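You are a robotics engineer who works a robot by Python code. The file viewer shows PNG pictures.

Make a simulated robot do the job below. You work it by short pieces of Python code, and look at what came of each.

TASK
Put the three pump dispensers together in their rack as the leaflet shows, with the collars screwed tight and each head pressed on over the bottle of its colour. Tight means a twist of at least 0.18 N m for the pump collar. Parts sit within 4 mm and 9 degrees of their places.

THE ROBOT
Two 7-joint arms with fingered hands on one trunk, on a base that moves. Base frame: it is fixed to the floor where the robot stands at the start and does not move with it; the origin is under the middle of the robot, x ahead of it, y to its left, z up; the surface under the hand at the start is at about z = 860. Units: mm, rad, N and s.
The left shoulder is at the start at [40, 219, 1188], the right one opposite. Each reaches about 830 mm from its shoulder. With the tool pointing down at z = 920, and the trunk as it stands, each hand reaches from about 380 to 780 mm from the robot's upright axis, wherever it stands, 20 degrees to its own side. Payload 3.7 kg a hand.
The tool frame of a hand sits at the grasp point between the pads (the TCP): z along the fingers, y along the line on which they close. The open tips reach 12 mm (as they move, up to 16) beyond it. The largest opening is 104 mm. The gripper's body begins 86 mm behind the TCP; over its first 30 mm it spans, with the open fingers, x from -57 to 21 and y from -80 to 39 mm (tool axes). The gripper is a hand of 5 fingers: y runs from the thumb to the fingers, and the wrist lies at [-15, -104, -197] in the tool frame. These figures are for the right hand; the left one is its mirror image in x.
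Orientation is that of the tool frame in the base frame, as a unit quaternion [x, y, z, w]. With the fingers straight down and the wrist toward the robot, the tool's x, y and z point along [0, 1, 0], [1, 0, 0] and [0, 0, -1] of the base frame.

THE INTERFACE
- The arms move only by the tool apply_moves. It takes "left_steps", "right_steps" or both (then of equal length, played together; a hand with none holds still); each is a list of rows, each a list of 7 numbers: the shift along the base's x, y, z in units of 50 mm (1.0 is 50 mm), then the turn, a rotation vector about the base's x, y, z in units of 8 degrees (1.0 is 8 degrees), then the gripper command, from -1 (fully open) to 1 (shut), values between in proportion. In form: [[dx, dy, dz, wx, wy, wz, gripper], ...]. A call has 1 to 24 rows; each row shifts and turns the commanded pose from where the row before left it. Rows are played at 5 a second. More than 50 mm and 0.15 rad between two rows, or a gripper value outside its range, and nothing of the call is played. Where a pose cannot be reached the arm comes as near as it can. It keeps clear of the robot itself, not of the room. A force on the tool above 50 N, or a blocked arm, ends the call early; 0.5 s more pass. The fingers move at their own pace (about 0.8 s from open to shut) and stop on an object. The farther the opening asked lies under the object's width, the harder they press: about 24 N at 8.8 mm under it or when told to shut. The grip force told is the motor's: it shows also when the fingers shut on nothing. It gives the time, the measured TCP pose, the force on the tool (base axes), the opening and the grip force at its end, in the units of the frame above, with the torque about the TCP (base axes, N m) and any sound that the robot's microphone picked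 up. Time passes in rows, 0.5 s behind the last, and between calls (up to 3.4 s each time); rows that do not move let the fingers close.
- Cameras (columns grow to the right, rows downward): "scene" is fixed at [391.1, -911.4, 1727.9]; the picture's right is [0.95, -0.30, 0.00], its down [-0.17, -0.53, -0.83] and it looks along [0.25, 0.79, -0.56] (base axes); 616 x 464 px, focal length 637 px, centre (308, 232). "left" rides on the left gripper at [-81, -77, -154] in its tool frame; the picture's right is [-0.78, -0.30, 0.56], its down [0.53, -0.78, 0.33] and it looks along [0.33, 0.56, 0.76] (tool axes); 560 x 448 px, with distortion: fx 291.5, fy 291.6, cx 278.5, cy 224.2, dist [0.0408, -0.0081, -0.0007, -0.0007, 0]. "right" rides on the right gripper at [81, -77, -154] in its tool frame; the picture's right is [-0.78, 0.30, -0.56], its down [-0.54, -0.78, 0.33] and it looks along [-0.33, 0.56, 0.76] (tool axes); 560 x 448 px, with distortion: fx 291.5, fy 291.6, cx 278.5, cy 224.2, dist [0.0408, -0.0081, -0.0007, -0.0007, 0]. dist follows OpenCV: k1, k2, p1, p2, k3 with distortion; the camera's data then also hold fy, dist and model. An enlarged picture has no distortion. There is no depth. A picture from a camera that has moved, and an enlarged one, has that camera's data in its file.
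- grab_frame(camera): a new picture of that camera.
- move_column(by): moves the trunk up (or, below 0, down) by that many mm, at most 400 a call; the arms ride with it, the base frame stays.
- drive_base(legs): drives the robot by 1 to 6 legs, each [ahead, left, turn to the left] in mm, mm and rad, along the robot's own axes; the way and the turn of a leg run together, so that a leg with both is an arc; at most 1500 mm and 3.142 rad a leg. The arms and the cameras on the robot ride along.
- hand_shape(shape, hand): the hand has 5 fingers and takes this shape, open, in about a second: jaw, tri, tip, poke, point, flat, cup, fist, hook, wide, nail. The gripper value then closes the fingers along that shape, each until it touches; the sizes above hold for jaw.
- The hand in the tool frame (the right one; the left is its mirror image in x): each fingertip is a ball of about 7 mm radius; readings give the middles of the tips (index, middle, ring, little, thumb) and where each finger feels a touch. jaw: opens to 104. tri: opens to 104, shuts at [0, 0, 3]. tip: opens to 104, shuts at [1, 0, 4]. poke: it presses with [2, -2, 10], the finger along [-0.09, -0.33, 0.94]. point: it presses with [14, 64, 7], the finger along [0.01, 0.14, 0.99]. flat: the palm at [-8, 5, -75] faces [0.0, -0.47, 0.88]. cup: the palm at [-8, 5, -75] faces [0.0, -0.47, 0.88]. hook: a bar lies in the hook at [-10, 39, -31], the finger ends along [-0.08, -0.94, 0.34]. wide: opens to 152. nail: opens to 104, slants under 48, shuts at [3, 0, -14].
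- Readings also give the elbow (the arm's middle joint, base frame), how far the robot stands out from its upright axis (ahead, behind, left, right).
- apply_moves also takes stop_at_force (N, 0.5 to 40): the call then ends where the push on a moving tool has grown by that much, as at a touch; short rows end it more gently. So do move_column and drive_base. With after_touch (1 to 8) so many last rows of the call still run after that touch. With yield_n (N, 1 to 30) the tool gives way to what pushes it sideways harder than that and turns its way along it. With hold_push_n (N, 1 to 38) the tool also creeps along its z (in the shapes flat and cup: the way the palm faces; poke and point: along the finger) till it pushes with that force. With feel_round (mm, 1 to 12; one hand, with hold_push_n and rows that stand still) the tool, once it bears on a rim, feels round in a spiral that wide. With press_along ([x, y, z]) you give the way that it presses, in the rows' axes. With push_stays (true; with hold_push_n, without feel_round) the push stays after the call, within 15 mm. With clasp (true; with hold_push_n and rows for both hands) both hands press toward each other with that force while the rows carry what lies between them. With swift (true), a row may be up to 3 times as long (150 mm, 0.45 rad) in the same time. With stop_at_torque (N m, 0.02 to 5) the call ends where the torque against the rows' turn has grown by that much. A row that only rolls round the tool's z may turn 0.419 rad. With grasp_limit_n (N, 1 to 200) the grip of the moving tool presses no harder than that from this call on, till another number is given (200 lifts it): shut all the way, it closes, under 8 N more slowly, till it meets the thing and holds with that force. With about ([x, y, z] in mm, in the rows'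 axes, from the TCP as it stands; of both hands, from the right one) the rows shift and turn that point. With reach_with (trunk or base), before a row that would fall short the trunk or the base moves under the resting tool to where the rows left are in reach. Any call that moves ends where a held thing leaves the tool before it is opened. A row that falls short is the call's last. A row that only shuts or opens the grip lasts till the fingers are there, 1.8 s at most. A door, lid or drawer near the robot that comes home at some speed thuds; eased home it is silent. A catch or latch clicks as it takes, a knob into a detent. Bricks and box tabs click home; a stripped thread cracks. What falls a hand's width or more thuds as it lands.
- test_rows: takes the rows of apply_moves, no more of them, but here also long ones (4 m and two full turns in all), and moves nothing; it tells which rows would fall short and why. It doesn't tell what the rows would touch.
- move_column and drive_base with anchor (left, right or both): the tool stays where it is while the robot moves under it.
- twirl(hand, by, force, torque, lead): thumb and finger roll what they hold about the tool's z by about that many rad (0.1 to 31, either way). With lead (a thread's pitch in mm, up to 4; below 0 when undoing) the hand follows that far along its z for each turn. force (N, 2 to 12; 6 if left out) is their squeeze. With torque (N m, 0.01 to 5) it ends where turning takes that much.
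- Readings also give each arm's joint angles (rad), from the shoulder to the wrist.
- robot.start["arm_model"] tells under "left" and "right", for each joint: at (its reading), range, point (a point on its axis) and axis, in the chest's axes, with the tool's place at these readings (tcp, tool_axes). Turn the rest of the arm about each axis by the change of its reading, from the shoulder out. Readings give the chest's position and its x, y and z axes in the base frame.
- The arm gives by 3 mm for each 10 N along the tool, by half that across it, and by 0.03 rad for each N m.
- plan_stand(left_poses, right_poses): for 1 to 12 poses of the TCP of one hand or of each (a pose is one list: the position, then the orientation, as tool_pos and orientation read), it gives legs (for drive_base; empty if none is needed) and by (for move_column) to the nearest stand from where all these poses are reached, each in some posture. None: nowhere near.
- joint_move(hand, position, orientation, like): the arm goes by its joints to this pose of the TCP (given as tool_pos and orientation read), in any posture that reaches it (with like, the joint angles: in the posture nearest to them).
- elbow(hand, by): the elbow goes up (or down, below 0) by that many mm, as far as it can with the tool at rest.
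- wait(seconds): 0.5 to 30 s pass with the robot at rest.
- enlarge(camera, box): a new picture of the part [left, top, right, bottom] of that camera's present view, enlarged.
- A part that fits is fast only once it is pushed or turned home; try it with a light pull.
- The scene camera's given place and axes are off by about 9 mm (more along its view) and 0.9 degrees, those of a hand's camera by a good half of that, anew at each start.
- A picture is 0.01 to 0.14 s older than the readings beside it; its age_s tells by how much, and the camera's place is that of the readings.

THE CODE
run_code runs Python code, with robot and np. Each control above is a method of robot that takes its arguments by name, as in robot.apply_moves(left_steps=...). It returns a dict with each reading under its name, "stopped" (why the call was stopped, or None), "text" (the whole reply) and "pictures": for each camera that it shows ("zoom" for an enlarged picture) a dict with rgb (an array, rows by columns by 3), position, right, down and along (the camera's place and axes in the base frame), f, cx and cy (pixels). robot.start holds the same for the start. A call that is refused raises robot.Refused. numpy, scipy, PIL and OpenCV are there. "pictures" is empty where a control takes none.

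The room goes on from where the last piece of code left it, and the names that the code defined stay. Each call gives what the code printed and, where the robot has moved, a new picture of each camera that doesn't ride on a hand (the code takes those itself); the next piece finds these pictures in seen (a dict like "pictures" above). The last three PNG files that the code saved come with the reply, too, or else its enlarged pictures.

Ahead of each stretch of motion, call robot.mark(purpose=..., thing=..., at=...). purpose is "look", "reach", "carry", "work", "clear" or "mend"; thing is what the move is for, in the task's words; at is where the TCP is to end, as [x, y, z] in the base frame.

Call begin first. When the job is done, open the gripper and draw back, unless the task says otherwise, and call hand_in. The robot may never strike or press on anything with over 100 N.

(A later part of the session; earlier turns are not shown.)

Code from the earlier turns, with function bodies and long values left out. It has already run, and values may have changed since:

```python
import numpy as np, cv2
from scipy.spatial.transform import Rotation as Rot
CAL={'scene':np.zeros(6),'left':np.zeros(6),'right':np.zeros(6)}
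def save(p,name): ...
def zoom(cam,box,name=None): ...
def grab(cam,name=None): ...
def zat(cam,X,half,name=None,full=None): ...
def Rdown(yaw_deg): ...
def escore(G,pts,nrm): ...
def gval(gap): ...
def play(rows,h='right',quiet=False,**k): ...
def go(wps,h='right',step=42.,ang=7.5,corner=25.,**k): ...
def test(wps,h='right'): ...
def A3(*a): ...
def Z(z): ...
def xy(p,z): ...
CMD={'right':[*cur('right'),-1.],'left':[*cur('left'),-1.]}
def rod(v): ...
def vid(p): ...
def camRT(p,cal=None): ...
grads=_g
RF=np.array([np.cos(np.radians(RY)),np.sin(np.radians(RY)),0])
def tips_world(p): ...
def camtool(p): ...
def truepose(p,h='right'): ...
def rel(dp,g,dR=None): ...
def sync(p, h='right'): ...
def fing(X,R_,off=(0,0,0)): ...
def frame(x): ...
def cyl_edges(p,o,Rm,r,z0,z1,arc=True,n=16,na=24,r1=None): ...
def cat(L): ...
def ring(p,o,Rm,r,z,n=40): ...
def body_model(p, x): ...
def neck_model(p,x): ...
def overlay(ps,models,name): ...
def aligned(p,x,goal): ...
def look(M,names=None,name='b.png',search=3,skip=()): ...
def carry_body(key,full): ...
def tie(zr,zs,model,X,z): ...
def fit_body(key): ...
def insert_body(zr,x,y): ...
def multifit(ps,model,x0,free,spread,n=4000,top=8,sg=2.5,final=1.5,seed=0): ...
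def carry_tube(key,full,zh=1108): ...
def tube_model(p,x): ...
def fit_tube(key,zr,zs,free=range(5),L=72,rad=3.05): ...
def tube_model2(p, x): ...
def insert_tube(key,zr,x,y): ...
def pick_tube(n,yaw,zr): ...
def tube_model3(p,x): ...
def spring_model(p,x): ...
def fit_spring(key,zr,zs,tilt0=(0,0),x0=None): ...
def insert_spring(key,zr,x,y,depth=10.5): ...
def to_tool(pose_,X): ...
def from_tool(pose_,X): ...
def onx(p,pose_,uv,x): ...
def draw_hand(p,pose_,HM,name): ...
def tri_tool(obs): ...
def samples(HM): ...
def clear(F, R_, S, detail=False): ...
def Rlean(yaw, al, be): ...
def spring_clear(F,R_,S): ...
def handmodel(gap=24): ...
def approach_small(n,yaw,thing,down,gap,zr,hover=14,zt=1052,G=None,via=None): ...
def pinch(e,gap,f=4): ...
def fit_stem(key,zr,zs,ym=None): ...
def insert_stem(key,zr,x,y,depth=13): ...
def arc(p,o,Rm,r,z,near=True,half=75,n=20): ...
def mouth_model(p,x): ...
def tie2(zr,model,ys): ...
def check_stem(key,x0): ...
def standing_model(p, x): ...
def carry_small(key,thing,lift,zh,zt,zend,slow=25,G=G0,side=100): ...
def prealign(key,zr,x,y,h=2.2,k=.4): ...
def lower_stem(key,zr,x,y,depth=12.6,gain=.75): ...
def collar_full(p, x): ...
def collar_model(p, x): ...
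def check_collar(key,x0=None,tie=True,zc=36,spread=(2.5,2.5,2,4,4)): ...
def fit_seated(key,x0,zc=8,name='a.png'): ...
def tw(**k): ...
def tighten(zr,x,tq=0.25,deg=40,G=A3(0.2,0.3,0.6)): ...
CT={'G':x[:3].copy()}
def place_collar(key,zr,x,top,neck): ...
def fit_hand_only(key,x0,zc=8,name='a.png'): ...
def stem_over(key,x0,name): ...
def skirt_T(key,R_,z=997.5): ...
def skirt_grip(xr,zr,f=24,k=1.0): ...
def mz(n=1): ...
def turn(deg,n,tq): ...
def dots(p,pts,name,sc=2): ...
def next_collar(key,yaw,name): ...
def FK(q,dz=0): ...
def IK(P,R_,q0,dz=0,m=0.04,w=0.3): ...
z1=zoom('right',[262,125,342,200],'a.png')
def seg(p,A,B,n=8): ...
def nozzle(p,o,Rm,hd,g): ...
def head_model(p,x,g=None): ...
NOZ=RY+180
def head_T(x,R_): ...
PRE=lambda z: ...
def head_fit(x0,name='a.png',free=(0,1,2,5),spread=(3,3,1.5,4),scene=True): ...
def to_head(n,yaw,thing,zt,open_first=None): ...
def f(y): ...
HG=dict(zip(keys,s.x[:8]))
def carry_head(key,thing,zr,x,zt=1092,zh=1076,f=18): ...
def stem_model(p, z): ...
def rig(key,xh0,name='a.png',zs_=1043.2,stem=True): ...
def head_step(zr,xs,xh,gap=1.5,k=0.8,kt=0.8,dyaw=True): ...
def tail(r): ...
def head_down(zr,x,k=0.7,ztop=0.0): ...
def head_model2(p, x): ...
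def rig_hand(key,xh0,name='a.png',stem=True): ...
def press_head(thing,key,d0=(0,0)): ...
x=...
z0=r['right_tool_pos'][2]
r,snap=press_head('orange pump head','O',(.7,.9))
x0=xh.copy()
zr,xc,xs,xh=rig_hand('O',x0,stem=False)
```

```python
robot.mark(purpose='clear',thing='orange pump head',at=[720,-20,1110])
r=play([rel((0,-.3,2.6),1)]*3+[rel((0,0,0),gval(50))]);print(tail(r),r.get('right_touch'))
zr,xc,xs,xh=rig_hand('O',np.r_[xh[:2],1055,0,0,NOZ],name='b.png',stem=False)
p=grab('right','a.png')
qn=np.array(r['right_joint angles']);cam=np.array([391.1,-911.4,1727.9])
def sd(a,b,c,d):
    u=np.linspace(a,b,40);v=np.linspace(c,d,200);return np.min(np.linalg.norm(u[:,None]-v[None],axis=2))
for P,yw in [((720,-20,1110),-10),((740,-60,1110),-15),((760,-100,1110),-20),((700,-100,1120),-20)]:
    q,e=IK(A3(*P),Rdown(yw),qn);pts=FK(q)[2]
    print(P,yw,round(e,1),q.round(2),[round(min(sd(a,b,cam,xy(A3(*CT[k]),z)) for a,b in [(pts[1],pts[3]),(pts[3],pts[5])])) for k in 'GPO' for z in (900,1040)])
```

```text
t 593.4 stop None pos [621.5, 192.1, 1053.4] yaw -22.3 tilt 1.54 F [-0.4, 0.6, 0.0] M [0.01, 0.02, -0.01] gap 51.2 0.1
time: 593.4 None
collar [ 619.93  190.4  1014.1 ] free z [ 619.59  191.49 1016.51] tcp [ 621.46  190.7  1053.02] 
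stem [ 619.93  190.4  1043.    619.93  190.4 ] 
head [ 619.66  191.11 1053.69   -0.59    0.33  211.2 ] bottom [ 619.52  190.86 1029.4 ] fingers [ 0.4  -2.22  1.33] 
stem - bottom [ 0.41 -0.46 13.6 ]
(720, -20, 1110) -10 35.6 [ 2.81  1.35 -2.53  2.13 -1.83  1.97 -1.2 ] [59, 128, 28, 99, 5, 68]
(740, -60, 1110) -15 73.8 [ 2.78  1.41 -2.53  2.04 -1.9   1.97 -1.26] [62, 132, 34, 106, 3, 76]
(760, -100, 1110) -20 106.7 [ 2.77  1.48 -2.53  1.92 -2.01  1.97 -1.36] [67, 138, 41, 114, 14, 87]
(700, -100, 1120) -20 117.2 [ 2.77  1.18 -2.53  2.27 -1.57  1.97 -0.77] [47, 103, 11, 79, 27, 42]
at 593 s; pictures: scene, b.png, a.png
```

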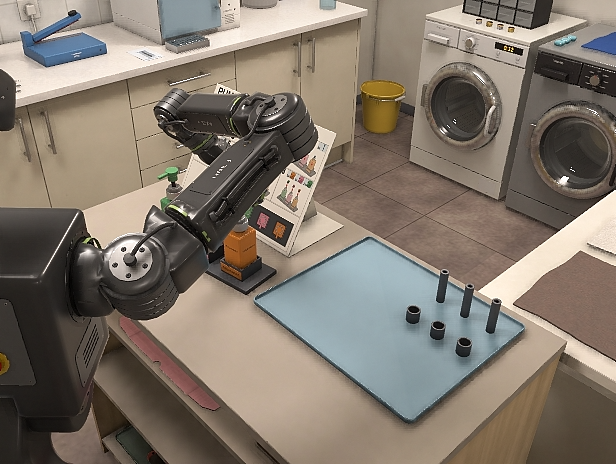

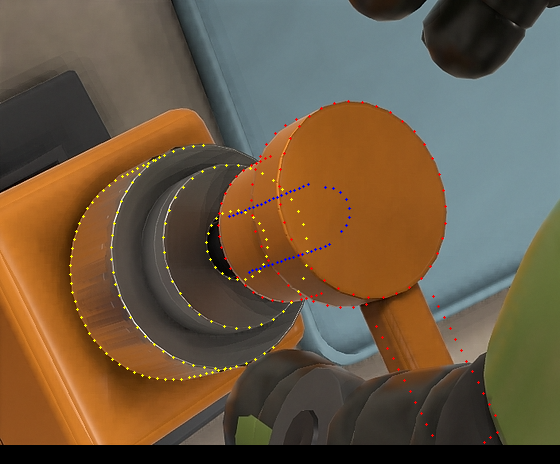

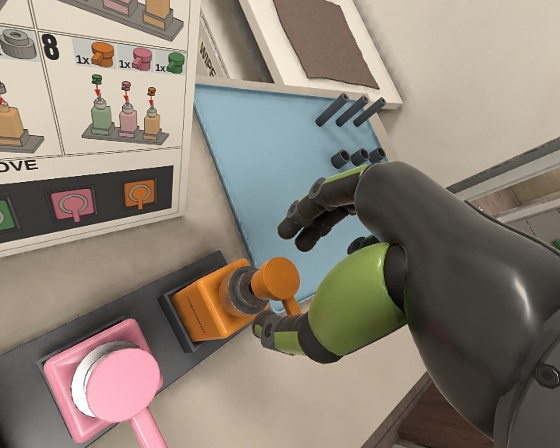

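```python
def noz_short(p,x,r0=15.5,r1=24):
    g=HG;o=np.array(x[:3]);Rn=frame(x)*Rot.from_euler('z',x[5],degrees=True);c=Rn.inv().apply(camRT(p)[1]-o);s=np.sign(c[1]);W=lambda *a:o+Rn.apply(a)
    return cat([seg(p,W(r0+3,-s*g['w'],g['n0']),W(r1+3,-s*g['w'],g['n0']),12),seg(p,W(r0+5,s*g['w'],g['n1']),W(r1+5,s*g['w'],g['n1']),12)])
G_=grads(zr,1.5);sc=[(escore(G_,*noz_short(zr,np.r_[xh[:5],h])),h) for h in np.arange(195,225,.5)];print(sorted(sc)[-4:])
xo=np.r_[xh[:5],max(sc)[1]]
overlay([zr],[(head_model,xo),(noz_short,xo)],'a.png')
zp=zat('right',xy(A3(*CT['P']),1050)-20*RF,70);CAL[vid(zp)]=np.zeros(6)
hp=multifit([zp],head_model,np.r_[xy(A3(*CT['P']),1054.3),0,0,NOZ],(0,1,5),[3,3,8],n=800,top=4);print(hp);overlay([zp],[(head_model,hp)],'b.png')
```

```text
[(np.float64(0.5231074661172829), np.float64(205.5)), (np.float64(0.6508492180178528), np.float64(207.0)), (np.float64(0.656304503234077), np.float64(206.0)), (np.float64(0.7166082911594197), np.float64(206.5))]
[ 565.14  273.61 1054.3     0.      0.    212.28]
at 593 s; pictures: a.png, b.png
```

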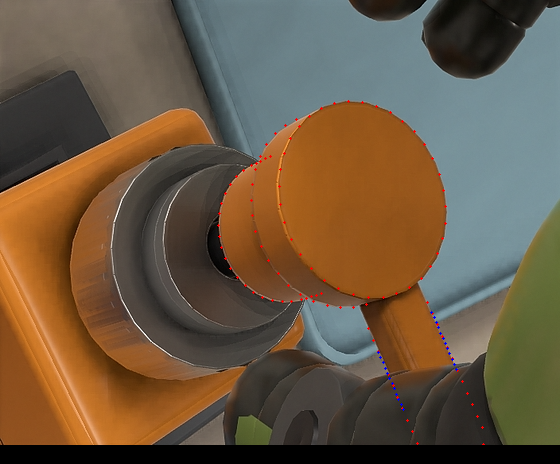

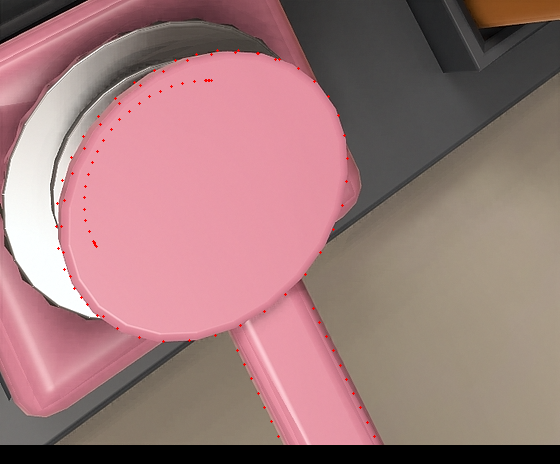

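```python
robot.mark(purpose='mend',thing='orange pump head',at=list(CMD['right'][0]))
e=CMD['right'][1].apply([0.2,-0.7,0.6])
r=play([rel(e,gval(36)),rel((0,0,0),1),rel((0,0,0),1)],grasp_limit_n=5);print(r.get('right_touch'))
dR=Rot.from_euler('z',2.7,degrees=True)
r=play([rel((0,0,0),1,dR)]*2,stop_at_torque=0.12,about=list(CMD['right'][1].apply([0,-1.5,0])));print(tail(r),r.get('right_touch'))
r=play([rel((0,0,0),gval(33)),rel((0,0,0),gval(50))]);print(r.get('right_touch'))
zr,xc,xs,xh=rig_hand('O',np.r_[xh[:2],1054,0,0,212],name='b.png',stem=False)
G_=grads(zr,1.5);sc=[(escore(G_,*noz_short(zr,np.r_[xh[:5],h])),h) for h in np.arange(195,225,.5)];print(sorted(sc)[-4:])
xo=np.r_[xh[:5],max(sc)[1]]
overlay([zr],[(head_model,xo),(noz_short,xo)],'b.png')
```

```text
t 595.9 stop None pos [622.0, 191.6, 1051.9] yaw -22.3 tilt 1.54 F [0.0, -1.0, 0.6] M [0.0, 0.03, -0.02] gap 22.4 5.0
[[4.7, 12.8, 3.8], [-6.0, 12.7, 3.6], None, None, [0.8, -12.4, 2.9]]
t 596.7 stop None pos [621.1, 191.6, 1053.1] yaw -16.8 tilt 1.81 F [0.4, -0.4, 0.0] M [-0.03, 0.01, 0.0] gap 22.9 4.6
time: 596.7 [[4.9, 13.6, 3.1], [-7.0, 13.6, 2.9], None, None, [0.6, -12.6, 2.9]]
t 598.5 stop None pos [621.3, 191.9, 1052.9] yaw -16.7 tilt 1.88 F [0.1, -0.2, -0.6] M [0.03, 0.01, 0.01] gap 48.9 0.1
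None
collar [ 620.18  190.36 1014.1 ] free z [ 619.44  191.49 1017.32] tcp [ 621.47  191.48 1053.37] 
stem [ 620.18  190.36 1043.    620.18  190.36] 
head [ 620.56  190.39 1054.45    0.05    0.92  211.49] bottom [ 620.17  190.41 1030.17] fingers [-0.57 -0.95  0.88] 
stem - bottom [ 0.01 -0.05 12.83]
[(np.float64(0.6572548253486473), np.float64(210.5)), (np.float64(0.6950647833161101), np.float64(212.0)), (np.float64(0.7749096374218537), np.float64(211.0)), (np.float64(0.7906197646373251), np.float64(211.5))]
at 598 s; pictures: scene, b.png
```

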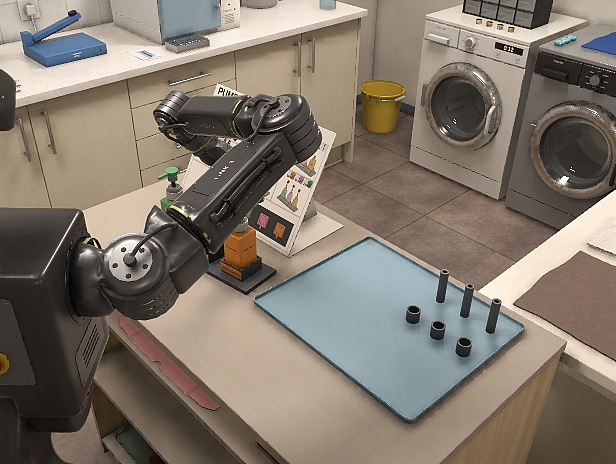

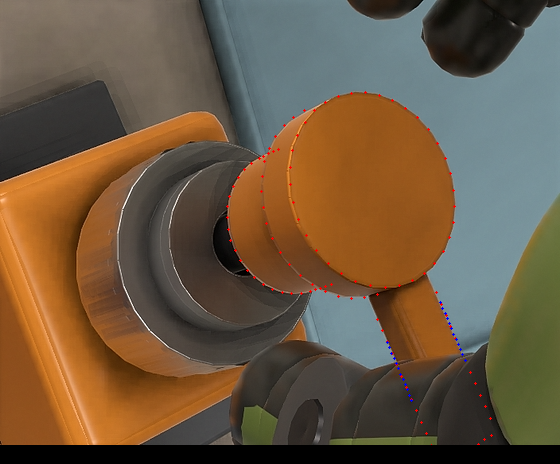

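```python
sync(grab('right'));T,Rt=CMD['right'][:2]
E=A3(840,-70,1040);Re=Rdown(-10)
wps=[(T+Z(14),Rt,gval(50),14),(xy(T,1084),Rt,gval(54)),(PRE(1084),Rdown(-15),gval(70)),(E,Re,-1)]
test(wps)
robot.mark(purpose='clear',thing='orange pump head',at=list(E))
r=go(wps,corner=14);print(tail(r),r.get('right_touch'))
for key,nm in zip('GPO',['a.png','b.png','c.png']):
    z_=zat('scene',xy(A3(*CT[key]),1030),40)
    c_=multifit([z_],collar_model,np.r_[CT[key],0,0],(0,2),[2,3],n=300,top=4)
    h_=multifit([z_],head_model,np.r_[xy(A3(*CT[key]),1055),0,0,NOZ],(0,2,5),[2,3,10],n=800,top=4);print(key,c_[:3],h_,h_[2]-c_[2])
    overlay([z_],[(head_model,h_),(collar_model,c_)],nm)
```

```text
every row is in reach
right fingertips at the last pose, as now bent (base frame): [[872.0, -66.0, 1036.0], [870.0, -84.0, 1036.0], [828.0, -92.0, 1096.0], [825.0, -103.0, 1102.0], [807.0, -63.0, 1036.0]]
t 602.1 stop None pos [839.3, -68.0, 1040.1] yaw -10.0 tilt 0.36 F [-0.8, 0.6, 0.1] M [-0.01, -0.01, 0.02] gap 100.3 0.1
time: 602.1 None
G [ 510.2   358.7  1014.21] [ 509.27  358.7  1055.13    0.      0.    214.35] 40.91796657579994
P [ 565.47  274.7  1014.16] [ 565.16  274.7  1053.69    0.      0.    214.82] 39.5323610998895
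O [ 620.39  190.6  1014.61] [ 620.64  190.6  1054.32    0.      0.    212.09] 39.70704082679117
at 602 s; pictures: scene, a.png, b.png, c.png
```

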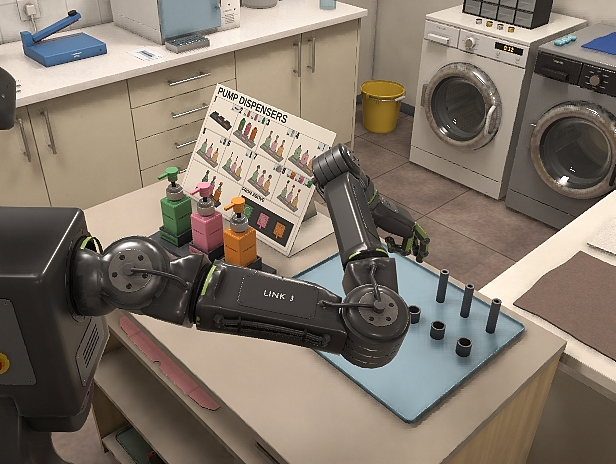

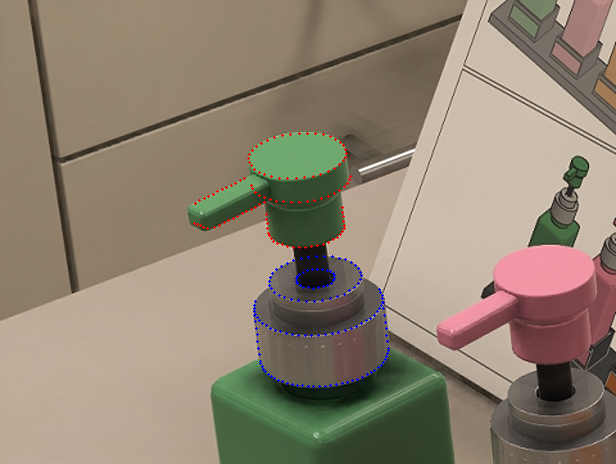

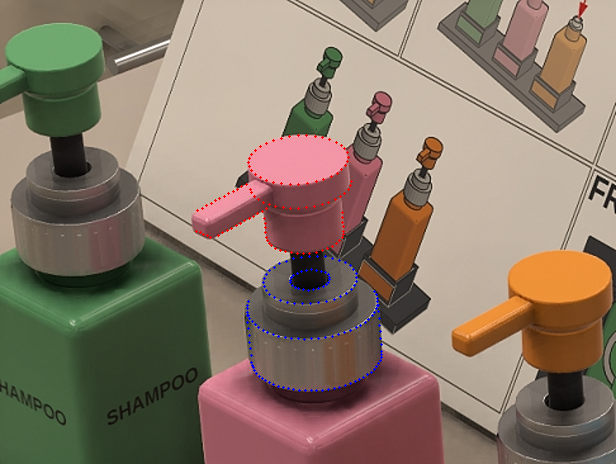

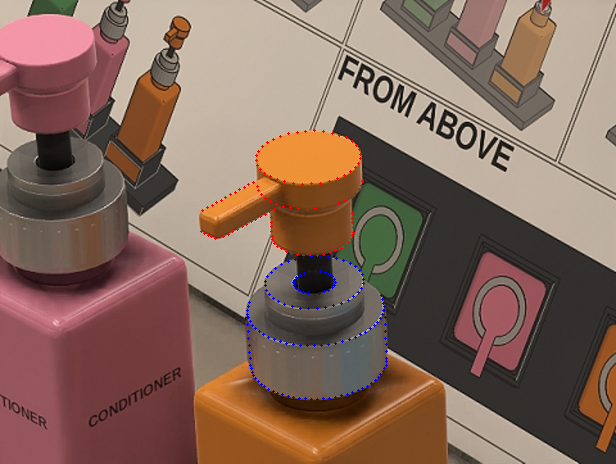

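```python
im=z1['rgb'][30:300,230:440];big=cv2.resize(im,None,fx=4,fy=4,interpolation=cv2.INTER_CUBIC);save(big,'a.png')
zl=zoom('scene',[196,172,232,204],'b.png')
zf=zat('scene',xy(A3(*CT['P']),975),135,'c.png')
```

```text
at 602 s; pictures: a.png, b.png, c.png
```

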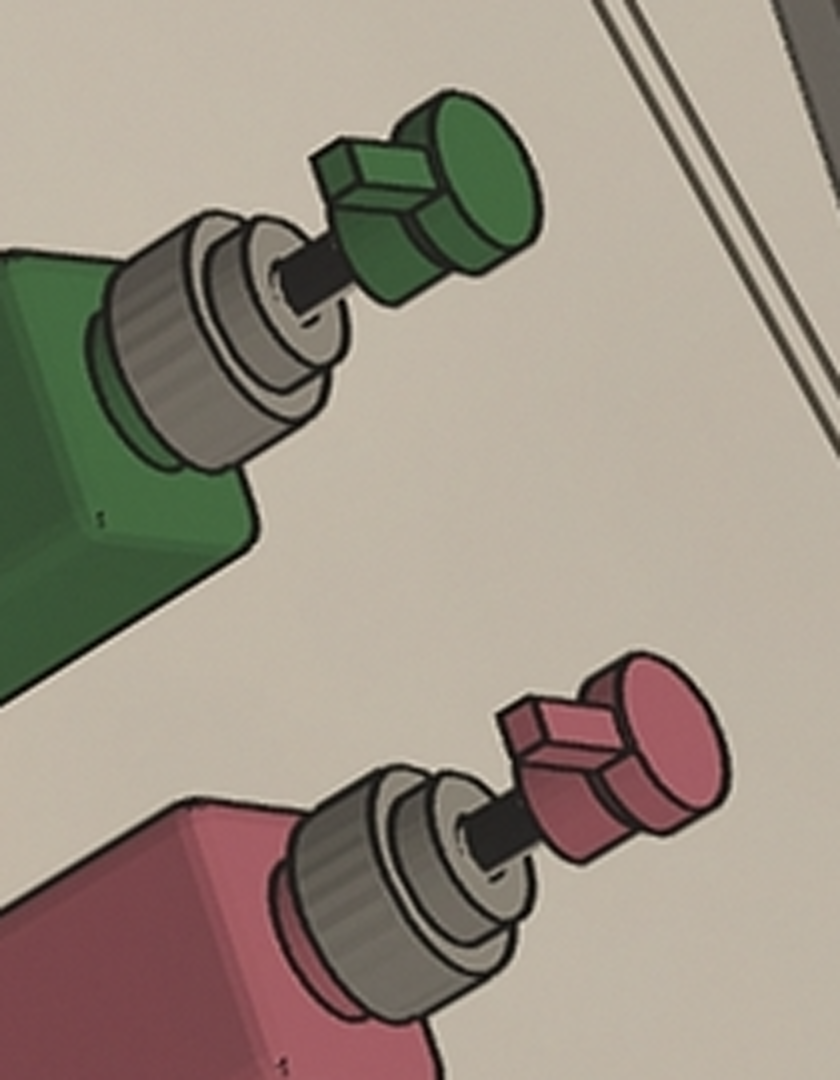

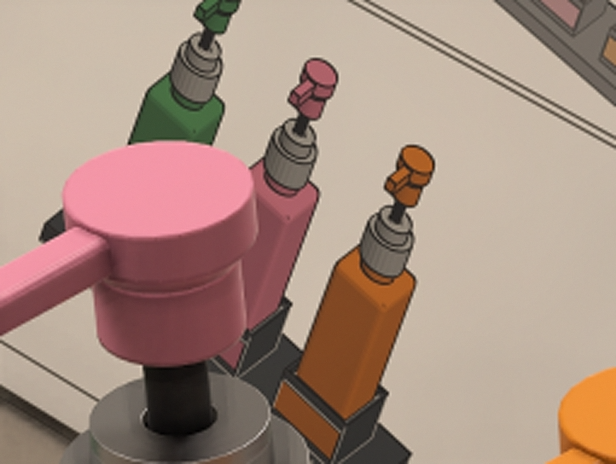

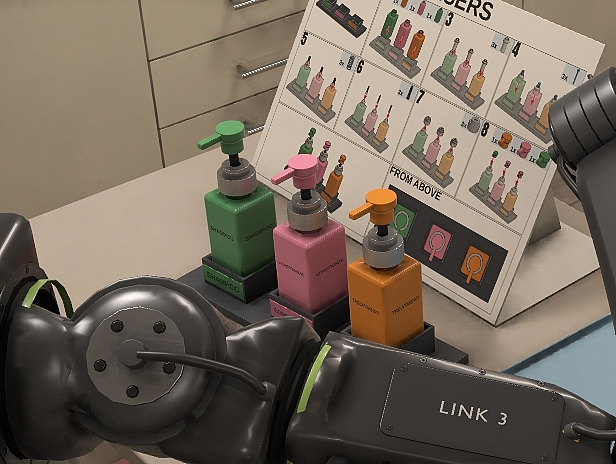

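Request:
hand_in()

```text
Handed in.
```

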